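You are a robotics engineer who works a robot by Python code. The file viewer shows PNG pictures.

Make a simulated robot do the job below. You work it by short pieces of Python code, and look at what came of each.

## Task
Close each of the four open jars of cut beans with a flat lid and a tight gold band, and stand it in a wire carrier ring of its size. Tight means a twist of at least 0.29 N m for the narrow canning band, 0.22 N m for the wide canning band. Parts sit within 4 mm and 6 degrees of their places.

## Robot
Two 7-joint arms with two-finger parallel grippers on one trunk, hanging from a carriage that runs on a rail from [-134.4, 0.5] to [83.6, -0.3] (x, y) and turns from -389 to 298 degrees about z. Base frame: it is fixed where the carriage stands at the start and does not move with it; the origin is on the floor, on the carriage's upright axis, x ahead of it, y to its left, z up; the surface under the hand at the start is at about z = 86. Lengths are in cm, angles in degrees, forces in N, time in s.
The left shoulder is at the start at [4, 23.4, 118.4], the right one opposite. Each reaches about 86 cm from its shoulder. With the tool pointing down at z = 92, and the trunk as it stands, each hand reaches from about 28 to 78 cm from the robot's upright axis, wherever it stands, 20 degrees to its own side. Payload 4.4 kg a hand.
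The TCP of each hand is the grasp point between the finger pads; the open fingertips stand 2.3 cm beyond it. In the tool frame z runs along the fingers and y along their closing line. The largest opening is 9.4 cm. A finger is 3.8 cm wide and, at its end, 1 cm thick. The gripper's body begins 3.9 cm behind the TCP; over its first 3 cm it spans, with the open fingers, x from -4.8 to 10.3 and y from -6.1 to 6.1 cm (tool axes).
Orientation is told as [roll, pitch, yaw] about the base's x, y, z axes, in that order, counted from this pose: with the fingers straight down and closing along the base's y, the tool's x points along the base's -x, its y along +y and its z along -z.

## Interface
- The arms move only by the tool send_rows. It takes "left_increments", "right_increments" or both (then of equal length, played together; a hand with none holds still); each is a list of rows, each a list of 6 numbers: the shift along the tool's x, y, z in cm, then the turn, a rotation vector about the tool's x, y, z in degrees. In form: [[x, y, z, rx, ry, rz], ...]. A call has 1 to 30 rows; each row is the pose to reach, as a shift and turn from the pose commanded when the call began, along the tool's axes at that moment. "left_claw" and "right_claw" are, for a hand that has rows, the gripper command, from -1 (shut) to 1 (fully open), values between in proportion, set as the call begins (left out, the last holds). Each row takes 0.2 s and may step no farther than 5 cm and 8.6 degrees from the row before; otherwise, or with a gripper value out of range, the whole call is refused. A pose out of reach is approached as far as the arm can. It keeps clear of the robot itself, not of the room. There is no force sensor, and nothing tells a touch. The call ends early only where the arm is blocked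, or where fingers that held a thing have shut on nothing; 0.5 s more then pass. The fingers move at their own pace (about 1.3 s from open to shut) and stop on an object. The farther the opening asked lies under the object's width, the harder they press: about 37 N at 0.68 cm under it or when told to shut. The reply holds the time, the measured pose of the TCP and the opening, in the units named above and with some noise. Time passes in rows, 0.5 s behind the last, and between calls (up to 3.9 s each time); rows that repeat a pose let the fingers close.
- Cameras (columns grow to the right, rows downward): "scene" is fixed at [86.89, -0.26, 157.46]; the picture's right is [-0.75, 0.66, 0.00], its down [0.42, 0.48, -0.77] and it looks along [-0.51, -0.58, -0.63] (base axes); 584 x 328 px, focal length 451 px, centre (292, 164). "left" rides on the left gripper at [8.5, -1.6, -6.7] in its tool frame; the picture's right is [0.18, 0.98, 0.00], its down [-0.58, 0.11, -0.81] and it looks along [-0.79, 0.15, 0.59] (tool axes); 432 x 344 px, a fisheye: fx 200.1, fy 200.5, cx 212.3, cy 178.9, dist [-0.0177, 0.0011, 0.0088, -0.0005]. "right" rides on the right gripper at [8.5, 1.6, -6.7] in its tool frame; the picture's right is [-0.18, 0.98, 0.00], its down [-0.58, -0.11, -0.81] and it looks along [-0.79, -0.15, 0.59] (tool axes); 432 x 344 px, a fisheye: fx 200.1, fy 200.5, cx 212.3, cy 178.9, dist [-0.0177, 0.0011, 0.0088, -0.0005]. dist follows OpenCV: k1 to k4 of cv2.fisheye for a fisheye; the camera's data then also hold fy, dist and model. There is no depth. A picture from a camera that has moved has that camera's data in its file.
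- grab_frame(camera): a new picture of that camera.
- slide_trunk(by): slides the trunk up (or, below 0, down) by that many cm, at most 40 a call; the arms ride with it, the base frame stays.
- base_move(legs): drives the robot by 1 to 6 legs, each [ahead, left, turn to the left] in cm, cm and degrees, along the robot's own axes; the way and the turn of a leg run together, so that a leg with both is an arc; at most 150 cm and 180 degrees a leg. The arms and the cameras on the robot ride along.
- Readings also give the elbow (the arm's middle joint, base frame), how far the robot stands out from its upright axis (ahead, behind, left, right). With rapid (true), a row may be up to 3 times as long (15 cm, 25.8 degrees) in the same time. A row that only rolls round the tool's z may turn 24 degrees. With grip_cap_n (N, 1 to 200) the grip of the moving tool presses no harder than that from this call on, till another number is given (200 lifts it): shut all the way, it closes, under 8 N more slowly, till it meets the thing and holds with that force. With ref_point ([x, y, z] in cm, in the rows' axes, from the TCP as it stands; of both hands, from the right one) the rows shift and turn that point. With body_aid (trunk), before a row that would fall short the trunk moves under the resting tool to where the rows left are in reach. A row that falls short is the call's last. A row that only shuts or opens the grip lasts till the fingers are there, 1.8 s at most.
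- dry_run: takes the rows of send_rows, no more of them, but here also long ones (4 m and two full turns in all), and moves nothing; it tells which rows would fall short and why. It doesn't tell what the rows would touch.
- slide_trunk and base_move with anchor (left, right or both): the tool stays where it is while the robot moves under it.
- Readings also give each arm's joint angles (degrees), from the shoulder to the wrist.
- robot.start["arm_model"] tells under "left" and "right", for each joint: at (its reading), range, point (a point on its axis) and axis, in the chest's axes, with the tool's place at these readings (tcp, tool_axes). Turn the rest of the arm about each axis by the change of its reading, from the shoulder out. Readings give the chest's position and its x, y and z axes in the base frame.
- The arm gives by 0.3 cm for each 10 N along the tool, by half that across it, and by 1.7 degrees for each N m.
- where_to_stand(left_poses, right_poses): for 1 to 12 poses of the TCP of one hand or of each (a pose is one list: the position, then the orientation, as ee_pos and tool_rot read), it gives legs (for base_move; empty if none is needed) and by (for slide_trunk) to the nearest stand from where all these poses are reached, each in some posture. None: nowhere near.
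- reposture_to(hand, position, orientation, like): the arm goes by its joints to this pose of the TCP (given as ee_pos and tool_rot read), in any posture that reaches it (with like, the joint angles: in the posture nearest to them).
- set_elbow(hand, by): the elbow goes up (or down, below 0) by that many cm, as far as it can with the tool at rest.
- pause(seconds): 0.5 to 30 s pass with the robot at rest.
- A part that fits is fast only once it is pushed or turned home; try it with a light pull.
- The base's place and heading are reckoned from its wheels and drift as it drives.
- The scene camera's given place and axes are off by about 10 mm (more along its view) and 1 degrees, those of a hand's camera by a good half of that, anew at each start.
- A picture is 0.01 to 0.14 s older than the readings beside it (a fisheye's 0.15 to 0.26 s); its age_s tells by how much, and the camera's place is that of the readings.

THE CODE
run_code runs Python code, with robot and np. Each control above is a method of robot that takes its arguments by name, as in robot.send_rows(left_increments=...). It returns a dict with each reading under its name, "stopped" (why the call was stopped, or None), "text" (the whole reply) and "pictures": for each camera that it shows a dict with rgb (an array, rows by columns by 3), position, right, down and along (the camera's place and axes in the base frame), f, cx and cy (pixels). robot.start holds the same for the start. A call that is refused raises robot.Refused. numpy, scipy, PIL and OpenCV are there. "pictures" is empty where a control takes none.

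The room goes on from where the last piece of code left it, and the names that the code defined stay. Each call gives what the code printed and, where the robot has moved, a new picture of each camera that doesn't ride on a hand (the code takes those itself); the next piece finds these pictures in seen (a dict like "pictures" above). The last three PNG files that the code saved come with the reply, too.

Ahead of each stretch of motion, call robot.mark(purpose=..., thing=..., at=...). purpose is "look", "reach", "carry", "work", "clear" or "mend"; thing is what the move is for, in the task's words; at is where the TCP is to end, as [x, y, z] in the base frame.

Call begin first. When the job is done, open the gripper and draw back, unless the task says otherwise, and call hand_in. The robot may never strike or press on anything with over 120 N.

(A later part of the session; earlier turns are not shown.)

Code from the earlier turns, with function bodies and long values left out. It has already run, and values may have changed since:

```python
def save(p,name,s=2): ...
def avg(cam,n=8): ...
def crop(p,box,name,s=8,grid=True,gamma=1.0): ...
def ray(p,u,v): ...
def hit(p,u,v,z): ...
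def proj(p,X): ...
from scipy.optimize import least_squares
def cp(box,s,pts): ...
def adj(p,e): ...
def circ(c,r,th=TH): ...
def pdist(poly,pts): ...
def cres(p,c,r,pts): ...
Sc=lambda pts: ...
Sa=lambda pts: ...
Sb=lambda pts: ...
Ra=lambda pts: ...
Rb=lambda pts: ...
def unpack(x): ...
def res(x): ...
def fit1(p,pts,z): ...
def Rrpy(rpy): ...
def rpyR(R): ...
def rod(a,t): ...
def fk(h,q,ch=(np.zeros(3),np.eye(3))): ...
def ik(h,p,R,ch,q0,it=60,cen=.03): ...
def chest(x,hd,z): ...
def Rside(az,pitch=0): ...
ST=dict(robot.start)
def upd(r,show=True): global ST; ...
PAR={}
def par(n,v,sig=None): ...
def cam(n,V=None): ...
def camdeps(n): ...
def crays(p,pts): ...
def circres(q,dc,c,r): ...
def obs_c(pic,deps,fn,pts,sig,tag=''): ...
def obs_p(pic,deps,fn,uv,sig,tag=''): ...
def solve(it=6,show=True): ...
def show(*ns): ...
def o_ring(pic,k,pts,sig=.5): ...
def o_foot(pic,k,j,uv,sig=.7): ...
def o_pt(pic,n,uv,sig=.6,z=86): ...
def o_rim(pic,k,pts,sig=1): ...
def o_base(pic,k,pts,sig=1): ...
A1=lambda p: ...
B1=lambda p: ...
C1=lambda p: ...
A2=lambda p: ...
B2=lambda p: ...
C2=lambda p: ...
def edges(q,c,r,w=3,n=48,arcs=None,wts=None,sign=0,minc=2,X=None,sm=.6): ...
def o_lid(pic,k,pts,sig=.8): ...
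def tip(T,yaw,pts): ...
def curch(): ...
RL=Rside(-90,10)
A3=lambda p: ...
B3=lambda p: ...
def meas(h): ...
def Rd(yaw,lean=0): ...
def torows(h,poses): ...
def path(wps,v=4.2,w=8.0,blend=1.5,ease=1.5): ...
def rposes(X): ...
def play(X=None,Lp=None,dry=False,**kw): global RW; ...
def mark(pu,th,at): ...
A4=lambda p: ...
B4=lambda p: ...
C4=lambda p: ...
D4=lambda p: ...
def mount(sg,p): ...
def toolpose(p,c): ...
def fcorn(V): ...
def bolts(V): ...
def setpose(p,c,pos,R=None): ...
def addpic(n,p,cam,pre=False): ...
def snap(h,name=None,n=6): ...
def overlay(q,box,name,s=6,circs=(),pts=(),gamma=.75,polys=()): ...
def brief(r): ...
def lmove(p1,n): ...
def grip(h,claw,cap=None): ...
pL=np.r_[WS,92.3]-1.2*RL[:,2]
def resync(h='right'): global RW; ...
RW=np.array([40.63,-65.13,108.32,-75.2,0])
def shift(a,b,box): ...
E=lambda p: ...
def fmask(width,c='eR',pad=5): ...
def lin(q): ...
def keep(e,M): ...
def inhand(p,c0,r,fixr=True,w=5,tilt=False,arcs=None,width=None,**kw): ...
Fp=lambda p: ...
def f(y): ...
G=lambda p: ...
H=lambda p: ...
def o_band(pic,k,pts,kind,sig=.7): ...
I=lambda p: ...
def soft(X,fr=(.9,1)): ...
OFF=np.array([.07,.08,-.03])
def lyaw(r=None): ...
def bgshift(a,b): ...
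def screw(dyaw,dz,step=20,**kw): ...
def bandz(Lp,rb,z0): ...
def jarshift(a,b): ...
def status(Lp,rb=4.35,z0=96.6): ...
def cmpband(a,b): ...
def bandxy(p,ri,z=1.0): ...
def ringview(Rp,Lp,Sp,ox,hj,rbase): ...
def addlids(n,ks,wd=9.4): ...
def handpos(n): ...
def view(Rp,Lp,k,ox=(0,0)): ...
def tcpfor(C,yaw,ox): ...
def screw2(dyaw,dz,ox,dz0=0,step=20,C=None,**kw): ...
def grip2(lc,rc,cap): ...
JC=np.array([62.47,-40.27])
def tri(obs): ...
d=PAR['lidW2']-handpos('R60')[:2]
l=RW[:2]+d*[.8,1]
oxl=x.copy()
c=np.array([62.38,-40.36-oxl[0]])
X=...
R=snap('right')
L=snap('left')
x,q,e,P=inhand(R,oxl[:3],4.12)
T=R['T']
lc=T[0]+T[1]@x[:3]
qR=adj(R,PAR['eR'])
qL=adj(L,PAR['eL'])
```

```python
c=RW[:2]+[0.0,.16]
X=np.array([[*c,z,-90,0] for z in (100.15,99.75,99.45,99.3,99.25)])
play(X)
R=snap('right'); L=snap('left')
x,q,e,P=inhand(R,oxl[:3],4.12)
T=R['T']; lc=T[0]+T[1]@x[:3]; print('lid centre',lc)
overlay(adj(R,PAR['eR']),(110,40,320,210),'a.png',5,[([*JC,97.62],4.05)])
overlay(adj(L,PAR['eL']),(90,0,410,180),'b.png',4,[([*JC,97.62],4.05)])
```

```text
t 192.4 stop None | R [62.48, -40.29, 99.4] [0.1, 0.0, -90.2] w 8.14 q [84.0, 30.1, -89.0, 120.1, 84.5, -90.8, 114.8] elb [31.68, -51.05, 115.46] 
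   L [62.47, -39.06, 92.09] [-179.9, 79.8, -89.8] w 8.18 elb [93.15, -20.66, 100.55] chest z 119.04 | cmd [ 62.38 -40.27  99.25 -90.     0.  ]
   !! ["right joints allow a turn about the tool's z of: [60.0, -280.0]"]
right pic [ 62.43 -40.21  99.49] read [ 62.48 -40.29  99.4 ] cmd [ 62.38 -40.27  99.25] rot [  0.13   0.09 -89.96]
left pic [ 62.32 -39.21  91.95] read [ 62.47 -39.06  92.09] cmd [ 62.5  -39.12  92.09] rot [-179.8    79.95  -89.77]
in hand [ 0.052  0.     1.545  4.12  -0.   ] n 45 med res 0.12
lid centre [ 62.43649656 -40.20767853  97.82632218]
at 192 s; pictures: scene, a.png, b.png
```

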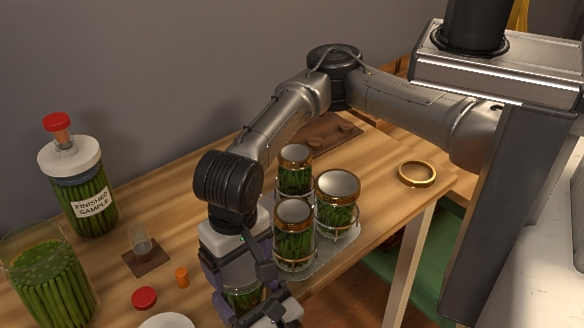

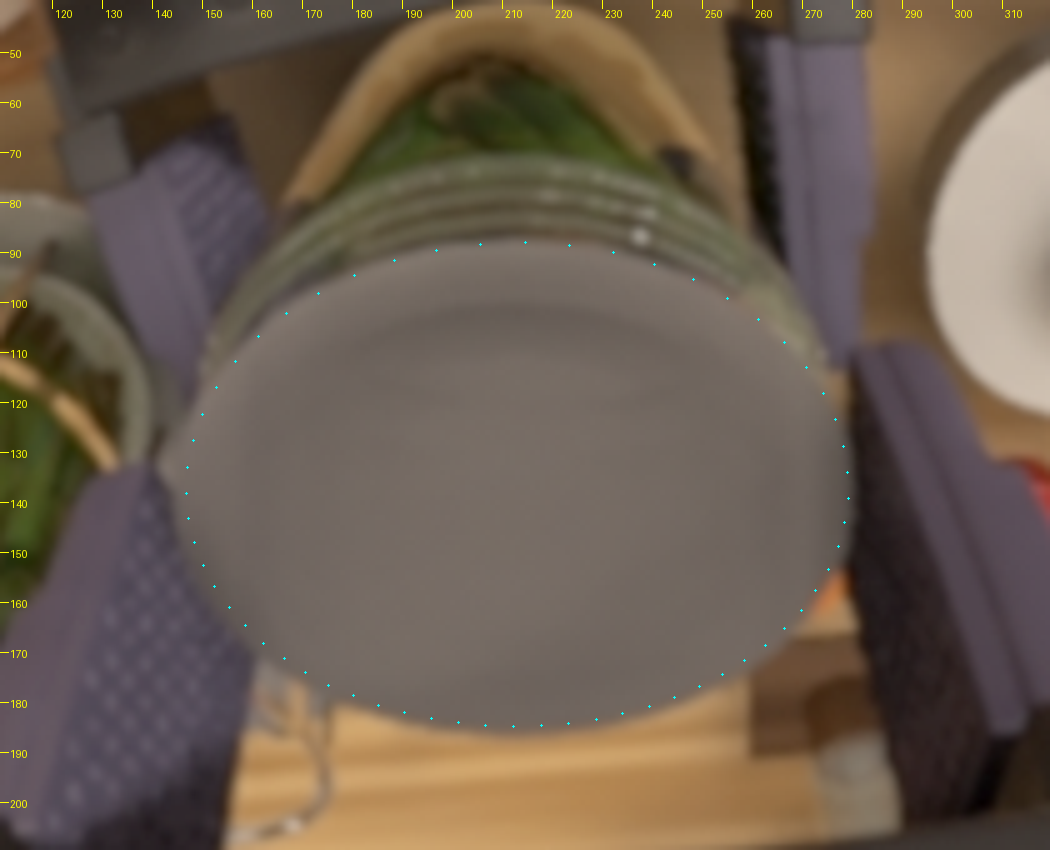

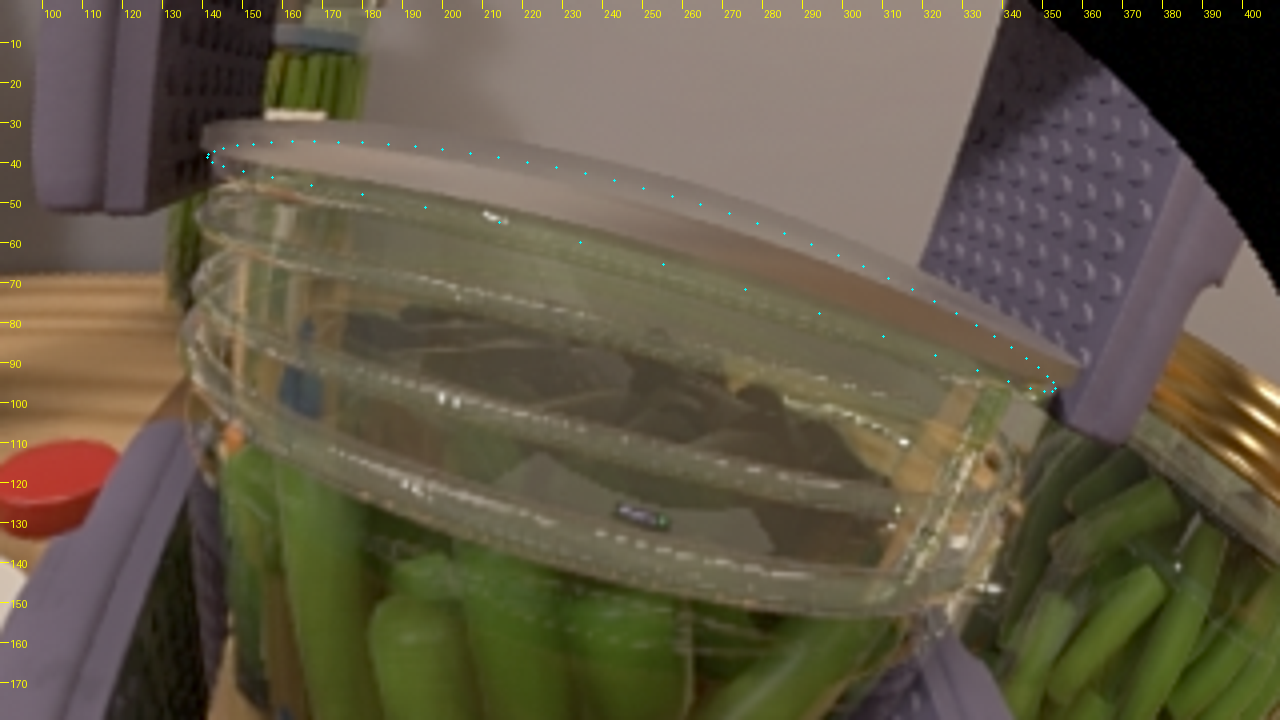

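```python
b=PAR['bandW2']+[-.2,0]-OFF[:2]
X=soft(path([RW,[*c,102,-90,0],[*(c+[-1,0]),105.8,-84,0],[34,-42,106,-15,0],[*(b+[7,0]),103.5,28,0],[*b,97,45,0],[*b,92.5,45,0]],v=4.2),(.95,1))
print(X.round(1))
play(X,dry=True)
mark('clear','the flat wide lid',[*c,102])
grip('right',1)
mark('reach','the wide gold band',X[-1])
play(X)
R=snap('right','R61'); L=snap('left')
overlay(cam('R61'),(110,20,320,200),'a.png',5,[([*PAR['bandW2'],87.6],3.7),([*PAR['bandW2'],86.05],4.33)])
overlay(adj(L,PAR['eL']),(90,0,410,180),'b.png',4,[([*JC,97.62],4.05)])
```

```text
[[ 62.3 -40.3 100.6 -89.8   0. ]
 [ 61.6 -40.3 104.5 -85.7   0. ]
 [ 59.  -40.4 105.8 -78.1   0. ]
 [ 56.  -40.6 105.8 -70.5   0. ]
 [ 53.  -40.8 105.9 -62.8   0. ]
 [ 50.  -41.  105.9 -55.2   0. ]
 [ 46.9 -41.2 105.9 -47.6   0. ]
 [ 43.9 -41.4 105.9 -40.    0. ]
 [ 40.9 -41.6 105.9 -32.4   0. ]
 [ 37.9 -41.8 106.  -24.8   0. ]
 [ 34.9 -41.9 106.  -17.1   0. ]
 [ 32.  -42.  105.7  -9.5   0. ]
 [ 29.1 -42.  105.2  -1.9   0. ]
 [ 26.3 -42.  104.8   5.7   0. ]
 [ 23.5 -42.  104.4  13.3   0. ]
 [ 20.7 -42.  103.9  20.9   0. ]
 [ 17.8 -42.1 103.   28.5   0. ]
 [ 14.8 -42.1 100.5  35.9   0. ]
 [ 12.  -42.1  97.6  42.7   0. ]
 [ 11.  -42.1  93.8  45.    0. ]
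 [ 11.  -42.1  92.6  45.    0. ]
 [ 11.  -42.1  92.5  45.    0. ]]
every row is in reach
t 193.2 stop None | R [62.45, -40.24, 99.26] [0.0, 0.1, -90.2] w 9.41 q [83.8, 30.0, -89.1, 120.0, 84.3, -90.7, 114.7] elb [31.56, -50.98, 115.44] 
   L [62.47, -39.06, 92.09] [-179.9, 79.9, -89.8] w 8.18 elb [93.2, -20.82, 100.15] chest z 119.01 | cmd [ 62.38 -40.27  99.25 -90.     0.  ]
   !! ["right joints allow a turn about the tool's z of: [60.0, -280.0]"]
t 197.8 stop None | R [11.17, -41.88, 92.44] [-0.1, 0.0, 45.0] w 9.41 q [79.9, 115.3, -103.2, 128.1, 79.3, -69.8, -96.1] elb [-5.19, -16.35, 120.34] 
   L [62.48, -39.05, 92.09] [-179.8, 79.9, -89.8] w 8.18 elb [93.2, -20.82, 100.15] chest z 118.78 | cmd [ 11.03 -42.06  92.5   45.     0.  ]
   !! ["right joints allow a turn about the tool's z of: [270.0, -70.0]"]
right pic [ 11.14 -41.81  92.37] read [ 11.17 -41.88  92.44] cmd [ 11.03 -42.06  92.5 ] rot [-0.08 -0.03 45.06]
left pic [ 62.33 -39.2   91.94] read [ 62.48 -39.05  92.09] cmd [ 62.5  -39.12  92.09] rot [-179.73   80.06  -89.77]
at 198 s; pictures: scene, a.png, b.png
```

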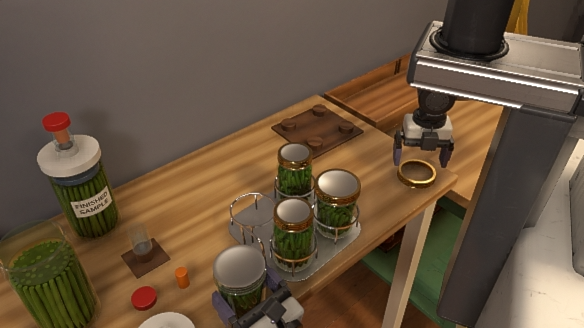

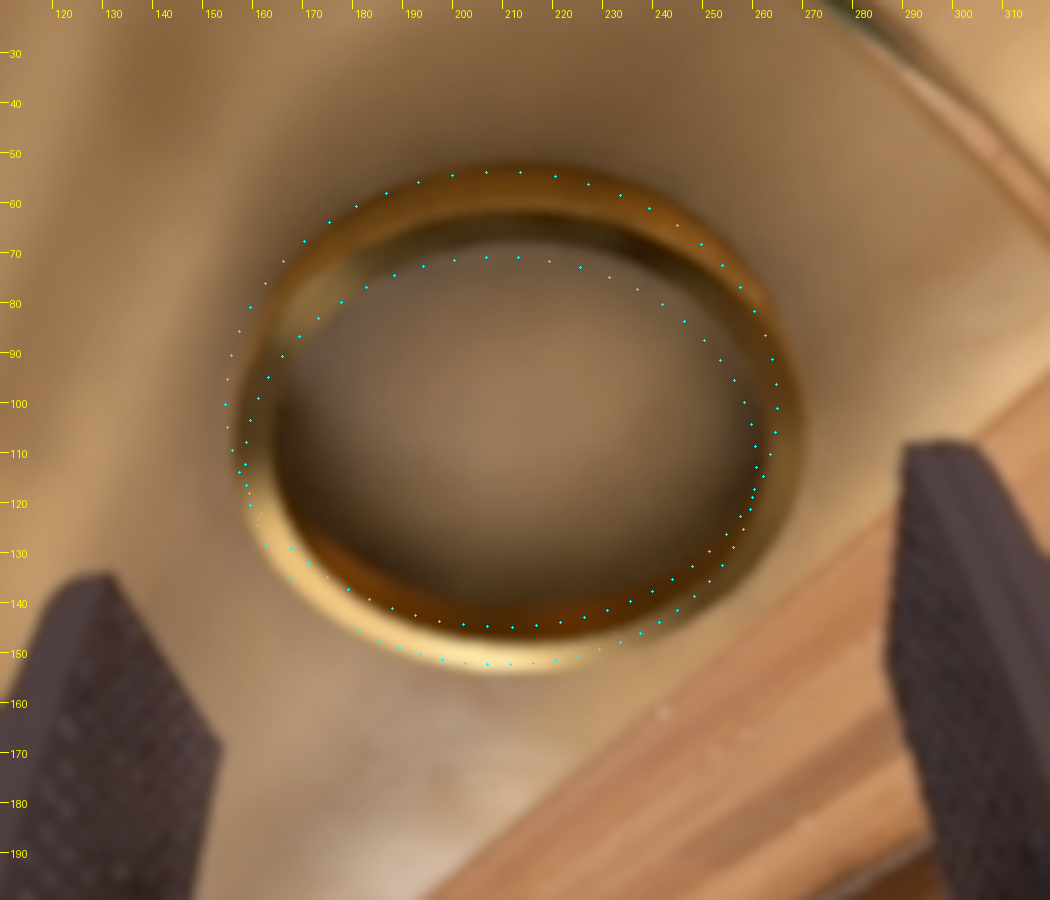

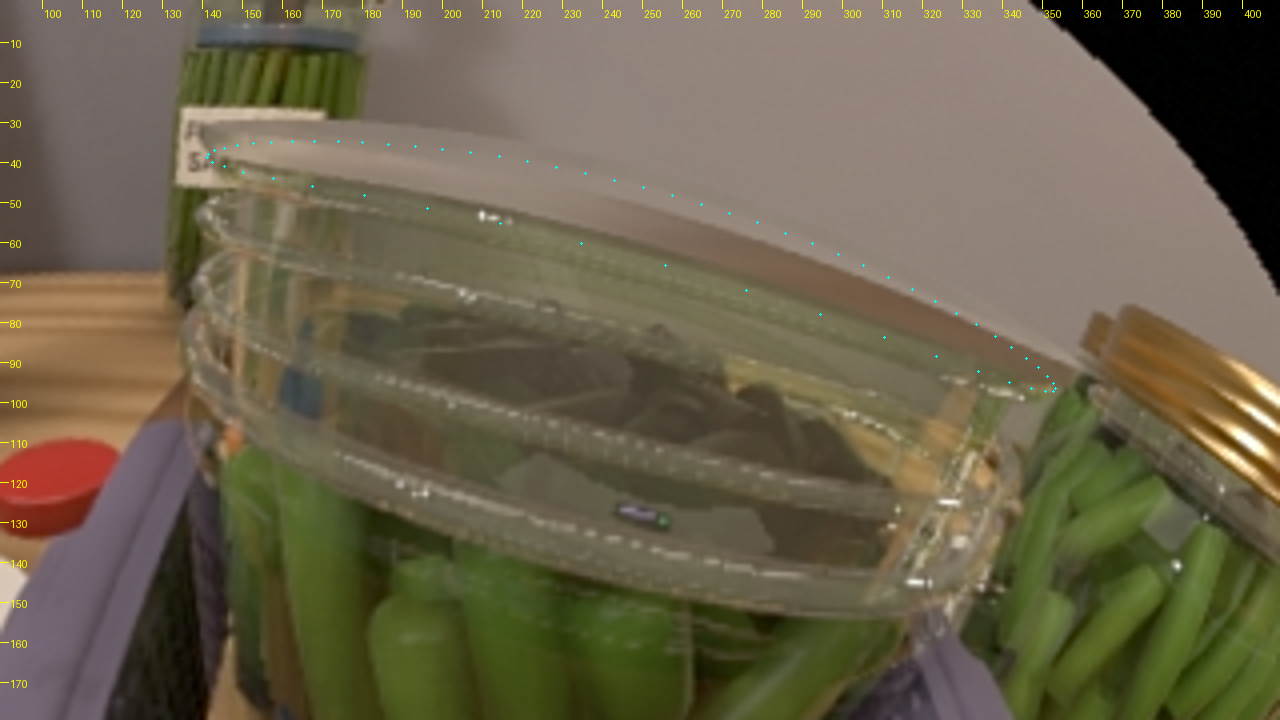

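```python
q=cam('R61'); box=(110,20,320,200)
f=fit1(q,cp(box,5,[(520,240),(400,262),(310,335),(274,440),(310,545),(400,615),(510,643),(640,618),(730,545),(767,450),(735,345),(640,268)]),87.6); print(f)
cc=f[:2].copy()
for w_ in (3,2):
    e=edges(lin(q),[*cc,87.6],3.7,w_,60,minc=1)
    s_=least_squares(lambda y:cres(q,[*y[:2],87.6],y[2],e),np.r_[cc,3.7],loss='soft_l1',f_scale=.5); cc=s_.x[:2]; print(s_.x,len(e),np.median(np.abs(s_.fun)))
hp=handpos('R61'); d=cc-hp[:2]; print(hp,d)
overlay(q,box,'a.png',5,[([*cc,87.6],3.7),([*cc,86.05],4.33),([*cc,87.6],4.33)],pts=[e])
```

```text
[ 10.79809452 -41.969957     3.51806897]
[ 10.91550761 -41.91068828   3.58832969] 33 0.10318325220739759
[ 10.91569254 -41.91351747   3.58959575] 48 0.0930808735283597
[ 11.11131267 -41.85106     92.44260604] [-0.19562013 -0.06245747]
at 198 s; pictures: a.png
```

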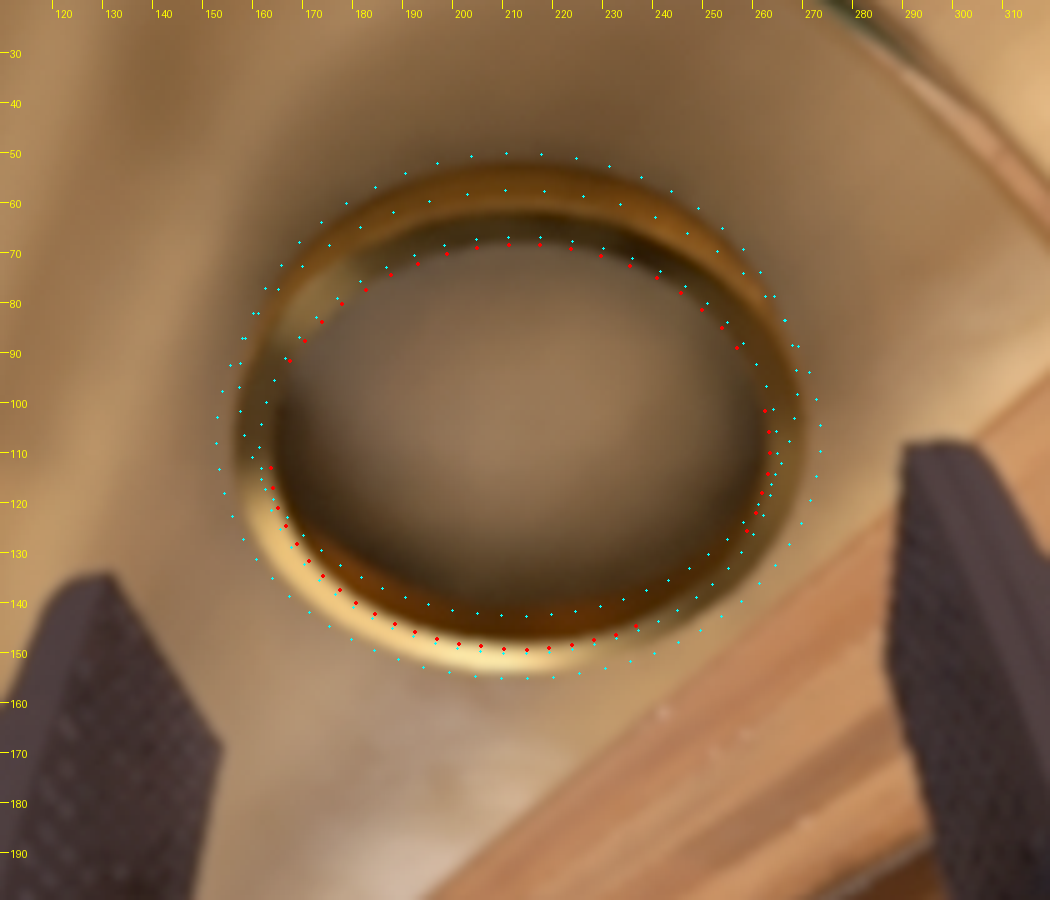

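```python
for nme in ['R14','R15']:
    try:
        q1=cam(nme); print(nme,handpos(nme)); c1=PAR['bandW1'].copy()
        for w_ in (3,2):
            e1=edges(lin(q1),[*c1,87.6],3.65,w_,60,minc=1)
            s_=least_squares(lambda y:cres(q1,[*y[:2],87.6],y[2],e1),np.r_[c1,3.7],loss='soft_l1',f_scale=.5); c1=s_.x[:2]; print(s_.x,len(e1),np.median(np.abs(s_.fun)))
        overlay(q1,box,'a.png' if nme=='R14' else 'b.png',5,[([*c1,87.6],3.7),([*c1,86.05],4.33),([*c1,87.6],4.33)],pts=[e1])
    except Exception as ex: print(nme,ex)
```

```text
R14 [ 24.63382403 -54.29046089  94.24910048]
[ 24.49450792 -54.30393729   3.72708282] 60 0.12994304931349365
[ 24.49493596 -54.30276651   3.7258226 ] 60 0.12340996602800511
R15 [ 24.42209761 -54.32655943  88.64198644]
[ 24.50267053 -54.27198631   3.7301129 ] 57 0.2267425656594893
[ 24.50056282 -54.2625764    3.72444478] 52 0.2253381082416059
at 198 s; pictures: a.png, b.png
```

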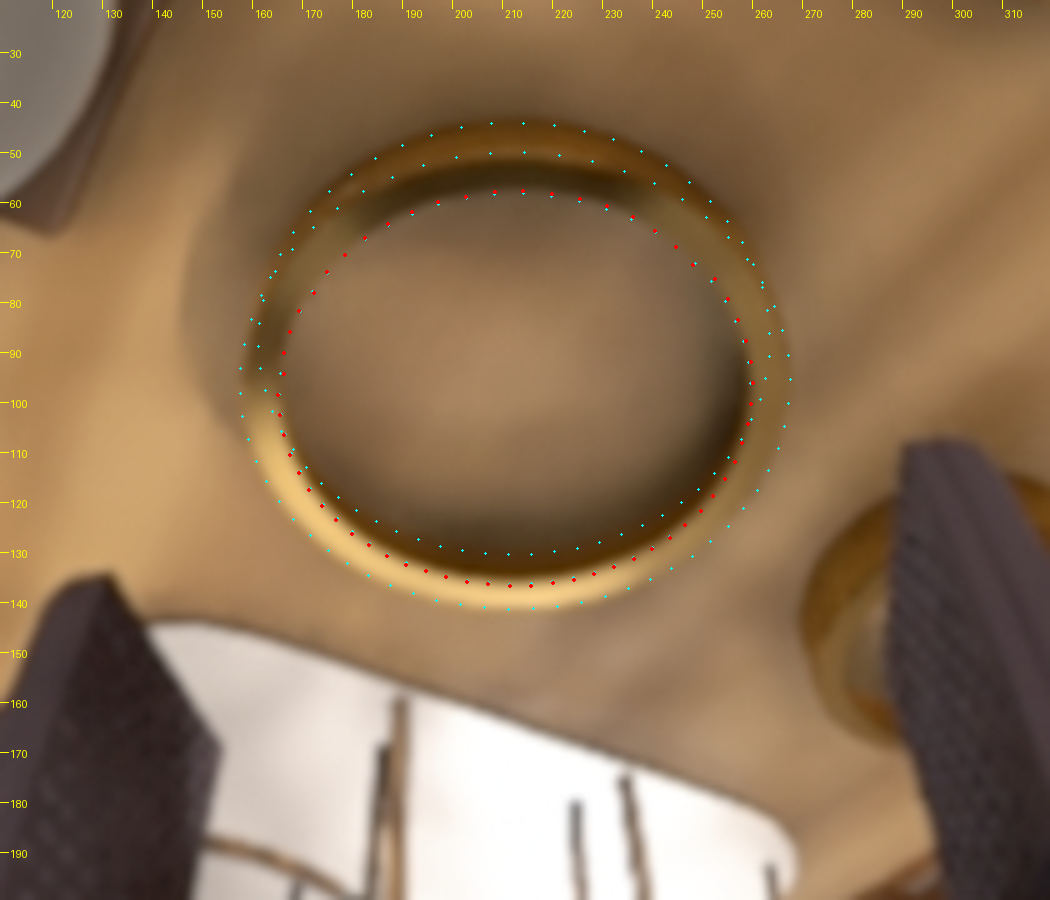

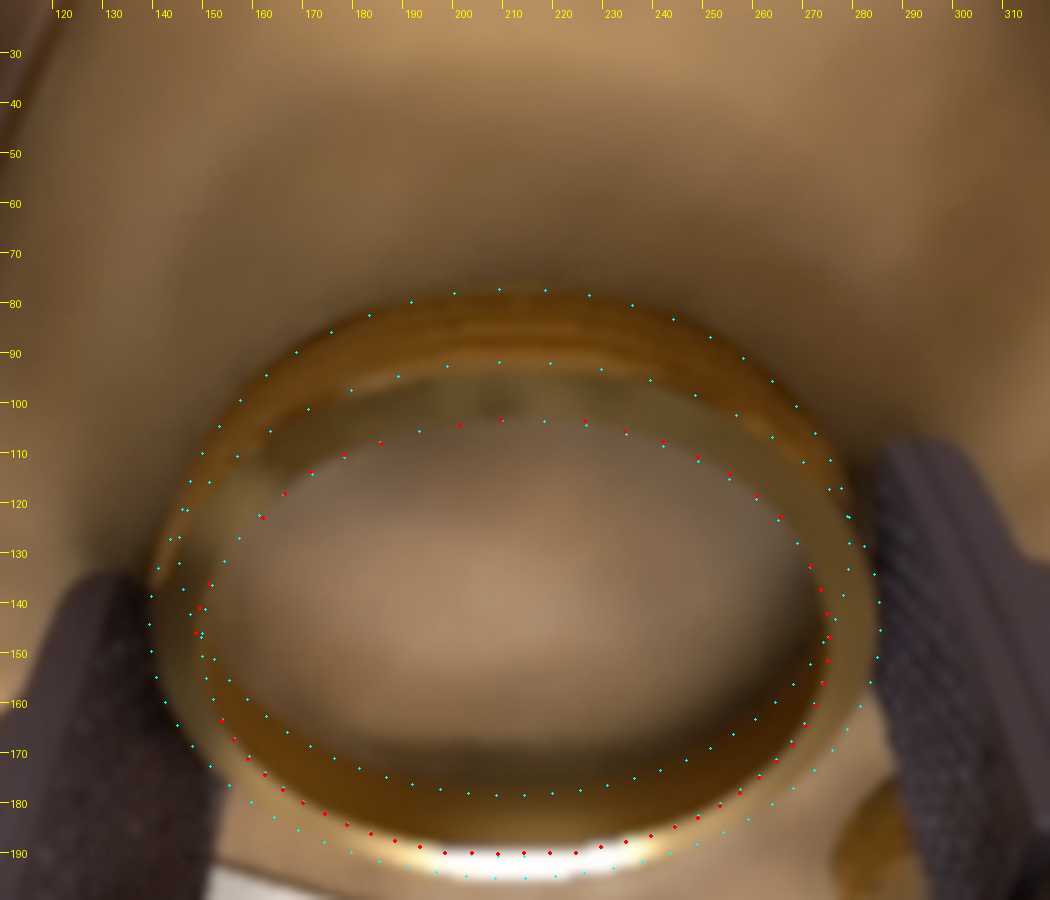

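```python
R=snap('right','R62'); q=cam('R62'); print(R.get('age_s'))
for w_ in (3,2):
    e=edges(lin(q),[*cc,87.6],3.65,w_,60,minc=1)
    s_=least_squares(lambda y:cres(q,[*y[:2],87.6],y[2],e),np.r_[cc,3.7],loss='soft_l1',f_scale=.5); cc=s_.x[:2]; print(s_.x,len(e),np.median(np.abs(s_.fun)))
s2=least_squares(lambda y:cres(q,y,3.725,e),np.r_[cc,87.6],loss='soft_l1',f_scale=.5); print(s2.x,np.median(np.abs(s2.fun)))
hp=handpos('R62'); d=cc-hp[:2]; print(hp,d)
overlay(q,box,'a.png',5,[([*cc,87.6],3.7),([*cc,86.05],4.33),([*cc,87.6],4.33)],pts=[e])
S=avg('scene',6)
overlay(adj(S,PAR['eS']),(385,135,455,195),'b.png',14,[([*cc,87.6],3.7),([*cc,86.05],4.33),([*cc,87.6],4.33)])
```

```text
right pic [ 11.14 -41.81  92.37] read [ 11.17 -41.88  92.44] cmd [ 11.03 -42.06  92.5 ] rot [-0.08 -0.03 45.06]
0.231
[ 10.91334921 -41.90765981   3.58715575] 51 0.11429825794889155
[ 10.9127038  -41.91084954   3.5850826 ] 54 0.12921392126501918
[ 11.18555683 -41.72384597  87.1458275 ] 0.12921391935276832
[ 11.11131267 -41.85106     92.44260604] [-0.19860888 -0.05978954]
at 198 s; pictures: a.png, b.png
```

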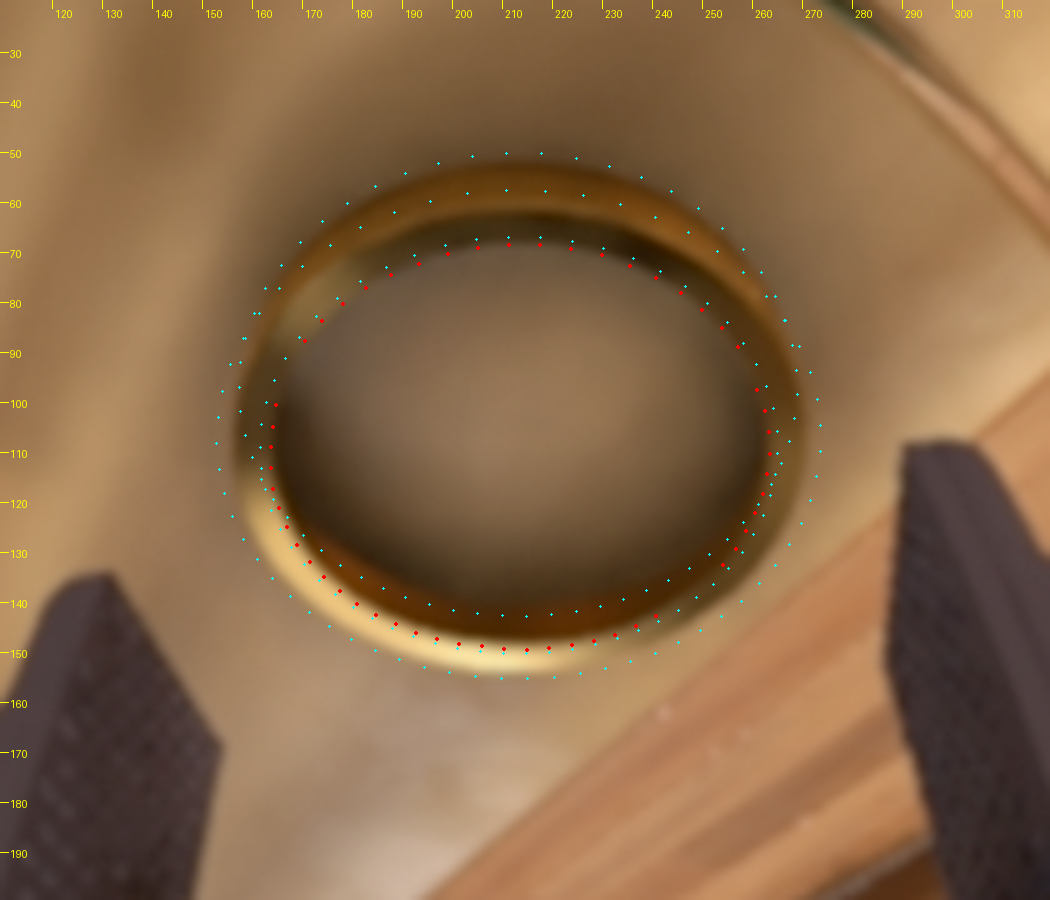

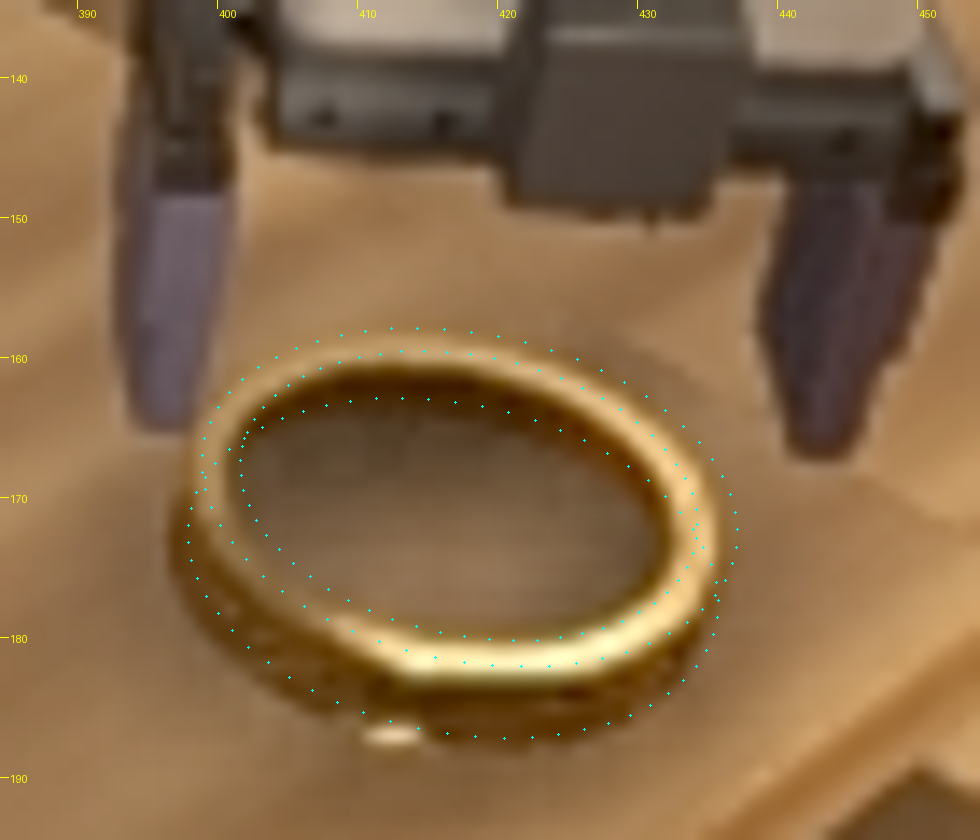

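```python
b=RW[:2]+[.05,.1]
X=np.array([[*b,z,45,0] for z in (91.6,90.3,89.4,88.85,88.68)])
mark('reach','the wide gold band',X[-1])
play(X)
if ST['right_ee_pos'][2]<88.95:
    grip('right',-1,26)
R=snap('right','R63')
ox=bandxy(R,3.72); view(R,None,'W',ox)
```

```text
t 199.1 stop None | R [11.24, -41.97, 88.7] [0.0, -0.1, 45.0] w 9.41 q [77.8, 112.4, -108.6, 125.7, 75.5, -63.2, -94.2] elb [-5.22, -18.2, 120.19] 
   L [62.48, -39.05, 92.09] [-179.8, 79.9, -89.8] w 8.18 elb [93.2, -20.82, 100.15] chest z 118.78 | cmd [ 11.08 -41.96  88.68  45.     0.  ]
   !! ["right joints allow a turn about the tool's z of: [270.0, -80.0]"]
t 199.9 stop None | R [11.24, -41.97, 88.7] [0.0, -0.1, 45.0] w 8.63 q [77.7, 112.4, -108.6, 125.7, 75.5, -63.2, -94.2] elb [-5.22, -18.2, 120.19] 
   L [62.48, -39.05, 92.09] [-179.8, 79.9, -89.8] w 8.18 elb [93.2, -20.82, 100.15] chest z 118.78 | cmd [ 11.08 -41.96  88.68  45.     0.  ]
   !! ["right joints allow a turn about the tool's z of: [270.0, -80.0]"]
right pic [ 11.22 -41.88  88.61] read [ 11.24 -41.97  88.7 ] cmd [ 11.08 -41.96  88.68] rot [-0.01 -0.14 45.03]
band in hand [-0.09  0.02] 20 0.23
at 200 s; pictures: scene, a.png
```

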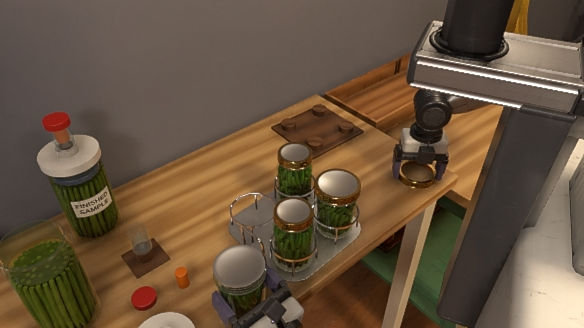

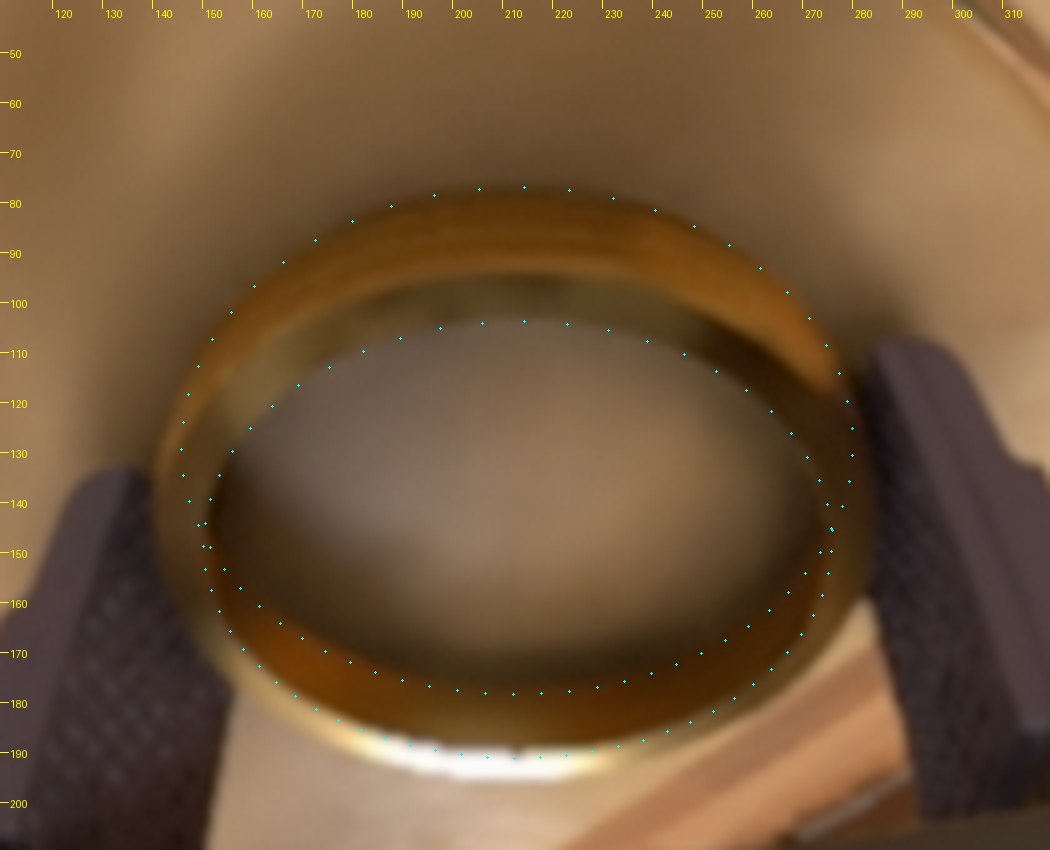

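```python
c=tcpfor(np.array([62.47,-40.37]),180,ox)
X=soft(path([RW,[*b,92,47,0],[*(b+[7,0]),103,68,0],[30,-42,106,95,0],[*(c+[-1.5,0]),106,177,0],[*c,104,180,0],[*c,101.6,180,0]],v=4.2),(1,))
X=np.r_[X,[[*c,101.2,180,0],[*c,101.1,180,0]]]
print(X.round(1)); play(X,dry=True)
mark('carry','the wide gold band',[*c,99.35])
play(X)
R=snap('right'); L=snap('left'); ox=bandxy(R,3.72); view(R,L,'W',ox)
T=R['T']; print('band centre',T[0]+T[1]@[ox[0],ox[1],2.6])
```

```text
[[ 11.1 -42.   90.1  45.9   0. ]
 [ 12.4 -42.   94.   50.8   0. ]
 [ 14.6 -42.   97.5  57.4   0. ]
 [ 16.8 -42.  101.   64.1   0. ]
 [ 19.8 -42.  103.4  71.8   0. ]
 [ 23.2 -42.  104.3  79.7   0. ]
 [ 26.7 -42.  105.2  87.6   0. ]
 [ 30.1 -42.  105.9  95.5   0. ]
 [ 33.2 -41.8 106.  103.4   0. ]
 [ 36.2 -41.7 106.  111.3   0. ]
 [ 39.1 -41.5 106.  119.1   0. ]
 [ 42.1 -41.4 106.  127.    0. ]
 [ 45.1 -41.2 106.  134.9   0. ]
 [ 48.1 -41.  106.  142.8   0. ]
 [ 51.1 -40.9 106.  150.7   0. ]
 [ 54.1 -40.7 106.  158.6   0. ]
 [ 57.1 -40.6 106.  166.5   0. ]
 [ 60.1 -40.4 105.9 174.4   0. ]
 [ 62.4 -40.4 103.  179.7   0. ]
 [ 62.6 -40.4 101.6 180.    0. ]
 [ 62.6 -40.4 101.2 180.    0. ]
 [ 62.6 -40.4 101.1 180.    0. ]]
every row is in reach
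t 204.8 stop None | R [62.72, -40.29, 101.06] [-0.1, -0.1, 180.0] w 8.62 q [83.9, 29.6, -86.0, 119.8, 86.1, -93.5, -155.4] elb [32.13, -51.14, 115.3] 
   L [62.48, -39.06, 92.09] [-179.9, 79.9, -89.8] w 8.18 elb [92.95, -20.85, 100.36] chest z 118.94 | cmd [ 62.56 -40.37 101.1  180.     0.  ]
   !! ["right joints allow a turn about the tool's z of: [330.0, -10.0]"]
right pic [ 62.42 -40.34 101.04] read [ 62.72 -40.29 101.06] cmd [ 62.56 -40.37 101.1 ] rot [  -0.17   -0.22 -179.9 ]
left pic [ 62.33 -39.2   91.95] read [ 62.48 -39.06  92.09] cmd [ 62.5  -39.12  92.09] rot [-179.81   79.96  -89.8 ]
band in hand [-0.07 -0.  ] 28 0.15
band centre [ 62.51449988 -40.31959545  98.46850621]
at 205 s; pictures: scene, a.png, b.png
```

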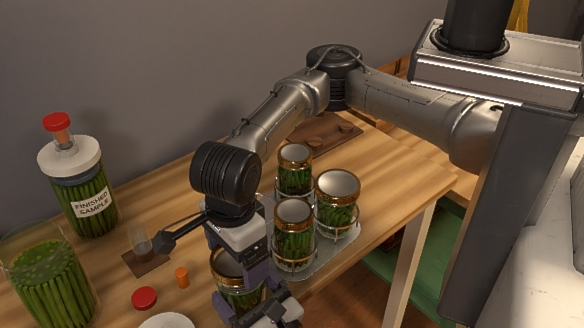

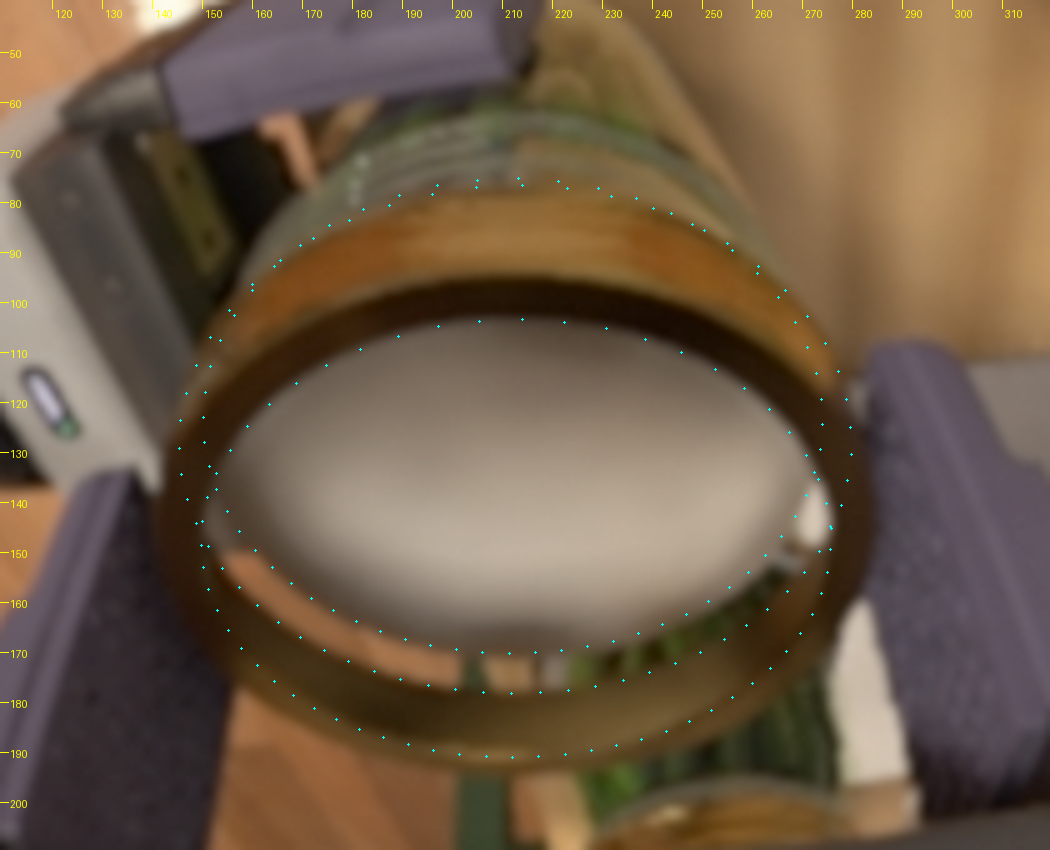

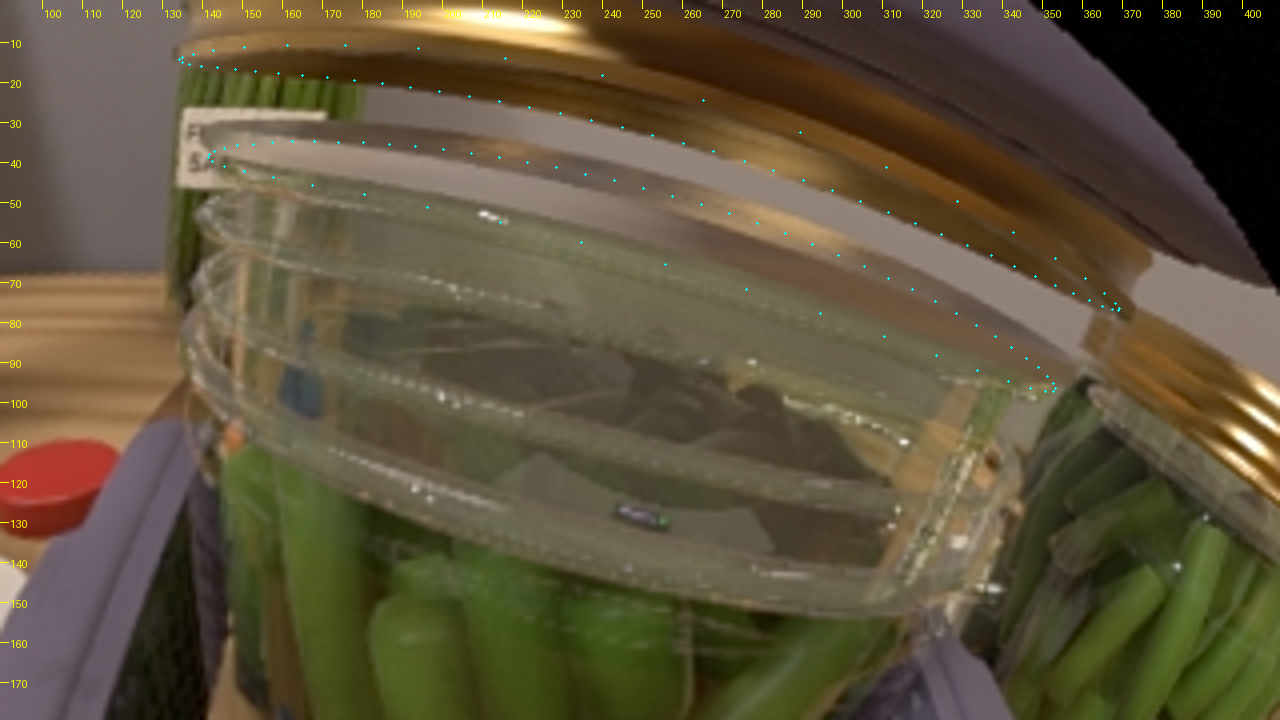

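```python
Lref=L
c=RW[:2]+[-.04,.03]
X=np.array([[*c,z,180,0] for z in (100.7,100.2,99.75,99.45,99.37,99.35)])
play(X)
R=snap('right'); L=snap('left'); ox=bandxy(R,3.72); view(R,L,'W',ox); status(L,4.35,96.9)
```

```text
t 206.0 stop None | R [62.61, -40.36, 99.5] [0.0, -0.1, 179.9] w 8.62 q [82.4, 29.7, -87.1, 119.7, 84.0, -92.6, -155.5] elb [31.7, -51.25, 114.59] 
   L [62.47, -39.05, 92.09] [-179.9, 79.9, -89.8] w 8.18 elb [92.95, -20.85, 100.36] chest z 118.96 | cmd [ 62.52 -40.34  99.35 180.     0.  ]
   !! ["right joints allow a turn about the tool's z of: [330.0, -10.0]"]
right pic [ 62.43 -40.27  99.54] read [ 62.61 -40.36  99.5 ] cmd [ 62.52 -40.34  99.35] rot [  -0.18   -0.08 -179.9 ]
left pic [ 62.32 -39.19  91.94] read [ 62.47 -39.05  92.09] cmd [ 62.5  -39.12  92.09] rot [-179.81   79.98  -89.79]
band in hand [-0.08  0.01] 34 0.28
right lag -0.1 left yaw [0.1, 0.15] bg [[0.019999999552965164, -0.03999999910593033], [0.029999999329447746, -0.11999999731779099], [-0.05999999865889549, -0.11999999731779099]] jar (array([-0.1 ,  0.44], dtype=float32), 0.979) band z [96.86, 96.9, 96.83]
at 206 s; pictures: scene, a.png, b.png
```

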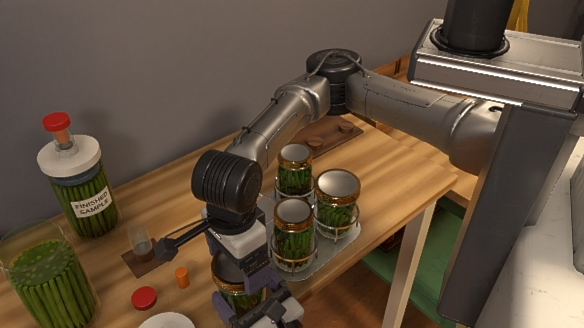

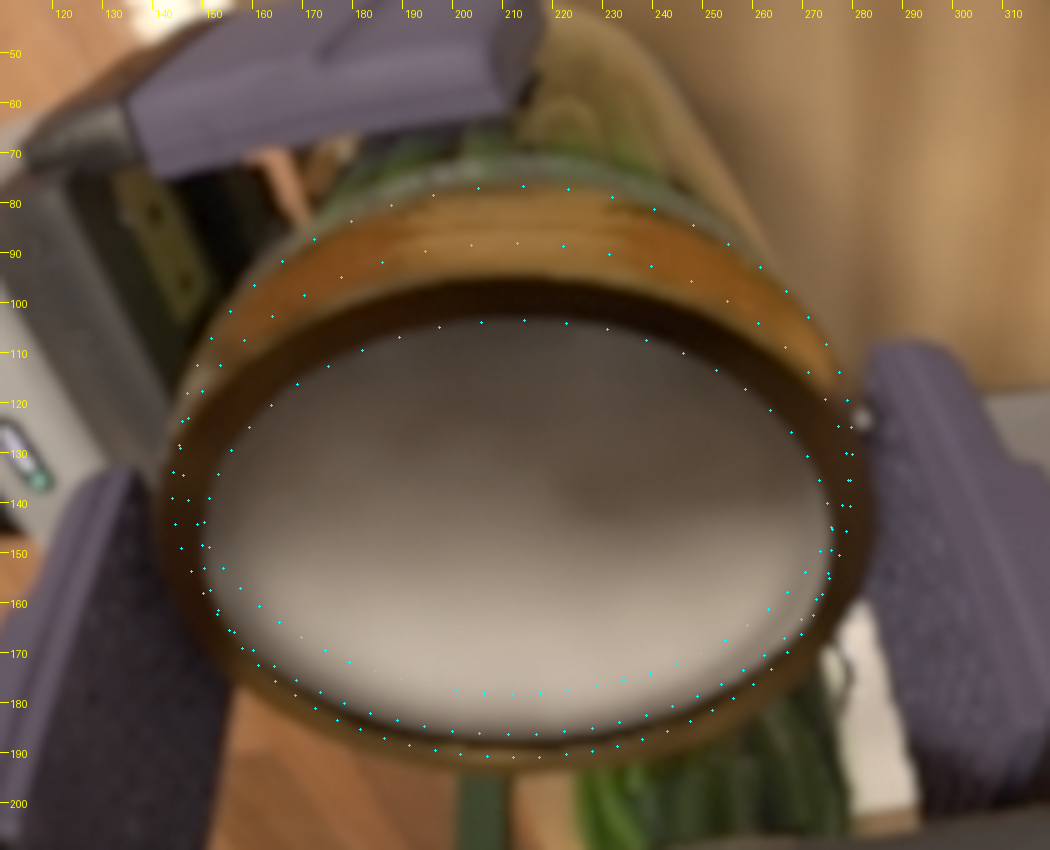

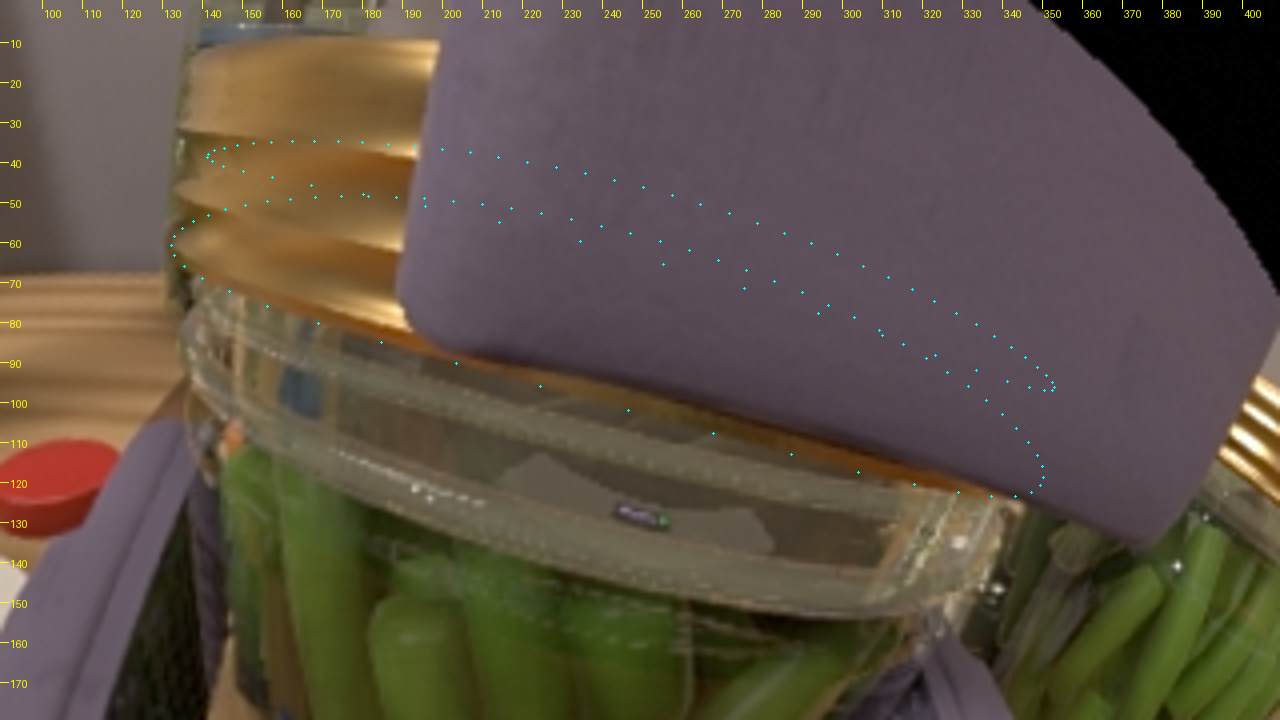

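```python
mark('work','the wide gold band',[62.45,-40.36,98.95])
screw2(283,-.33,ox,dz0=-.08,C=np.array([62.44,-40.35]))
R=snap('right'); L=snap('left'); ox=bandxy(R,3.72); view(R,L,'W',ox); status(L,4.35,96.6)
```

```text
t 210.2 stop None | R [62.46, -40.29, 98.92] [-0.3, -0.2, -101.0] w 8.83 q [76.3, 29.4, -81.0, 120.1, 80.6, -98.1, 124.9] elb [31.94, -50.32, 111.47] 
   L [62.46, -39.05, 92.09] [179.8, 80.1, -92.3] w 8.16 elb [93.58, -20.6, 100.56] chest z 118.88 | cmd [  62.46  -40.27   98.94 -103.      0.  ]
   !! ["right joints allow a turn about the tool's z of: [50.0, -300.0]"]
right pic [ 62.26 -40.31  98.99] read [ 62.46 -40.29  98.92] cmd [ 62.46 -40.27  98.94] rot [  -0.17   -0.33 -100.99]
left pic [ 62.25 -38.98  92.01] read [ 62.46 -39.05  92.09] cmd [ 62.5  -39.12  92.09] rot [-179.95   80.    -91.93]
band in hand [ 0.08 -0.02] 34 0.11
right lag 2.0 left yaw [-2.1, -1.88] bg [[-6.429999828338623, 2.140000104904175], [-4.289999961853027, 3.5], [-3.680000066757202, -5.340000152587891]] jar (array([-3.22,  2.65], dtype=float32), 0.952) band z [96.61, 96.35, 96.26]
at 210 s; pictures: scene, a.png, b.png
```

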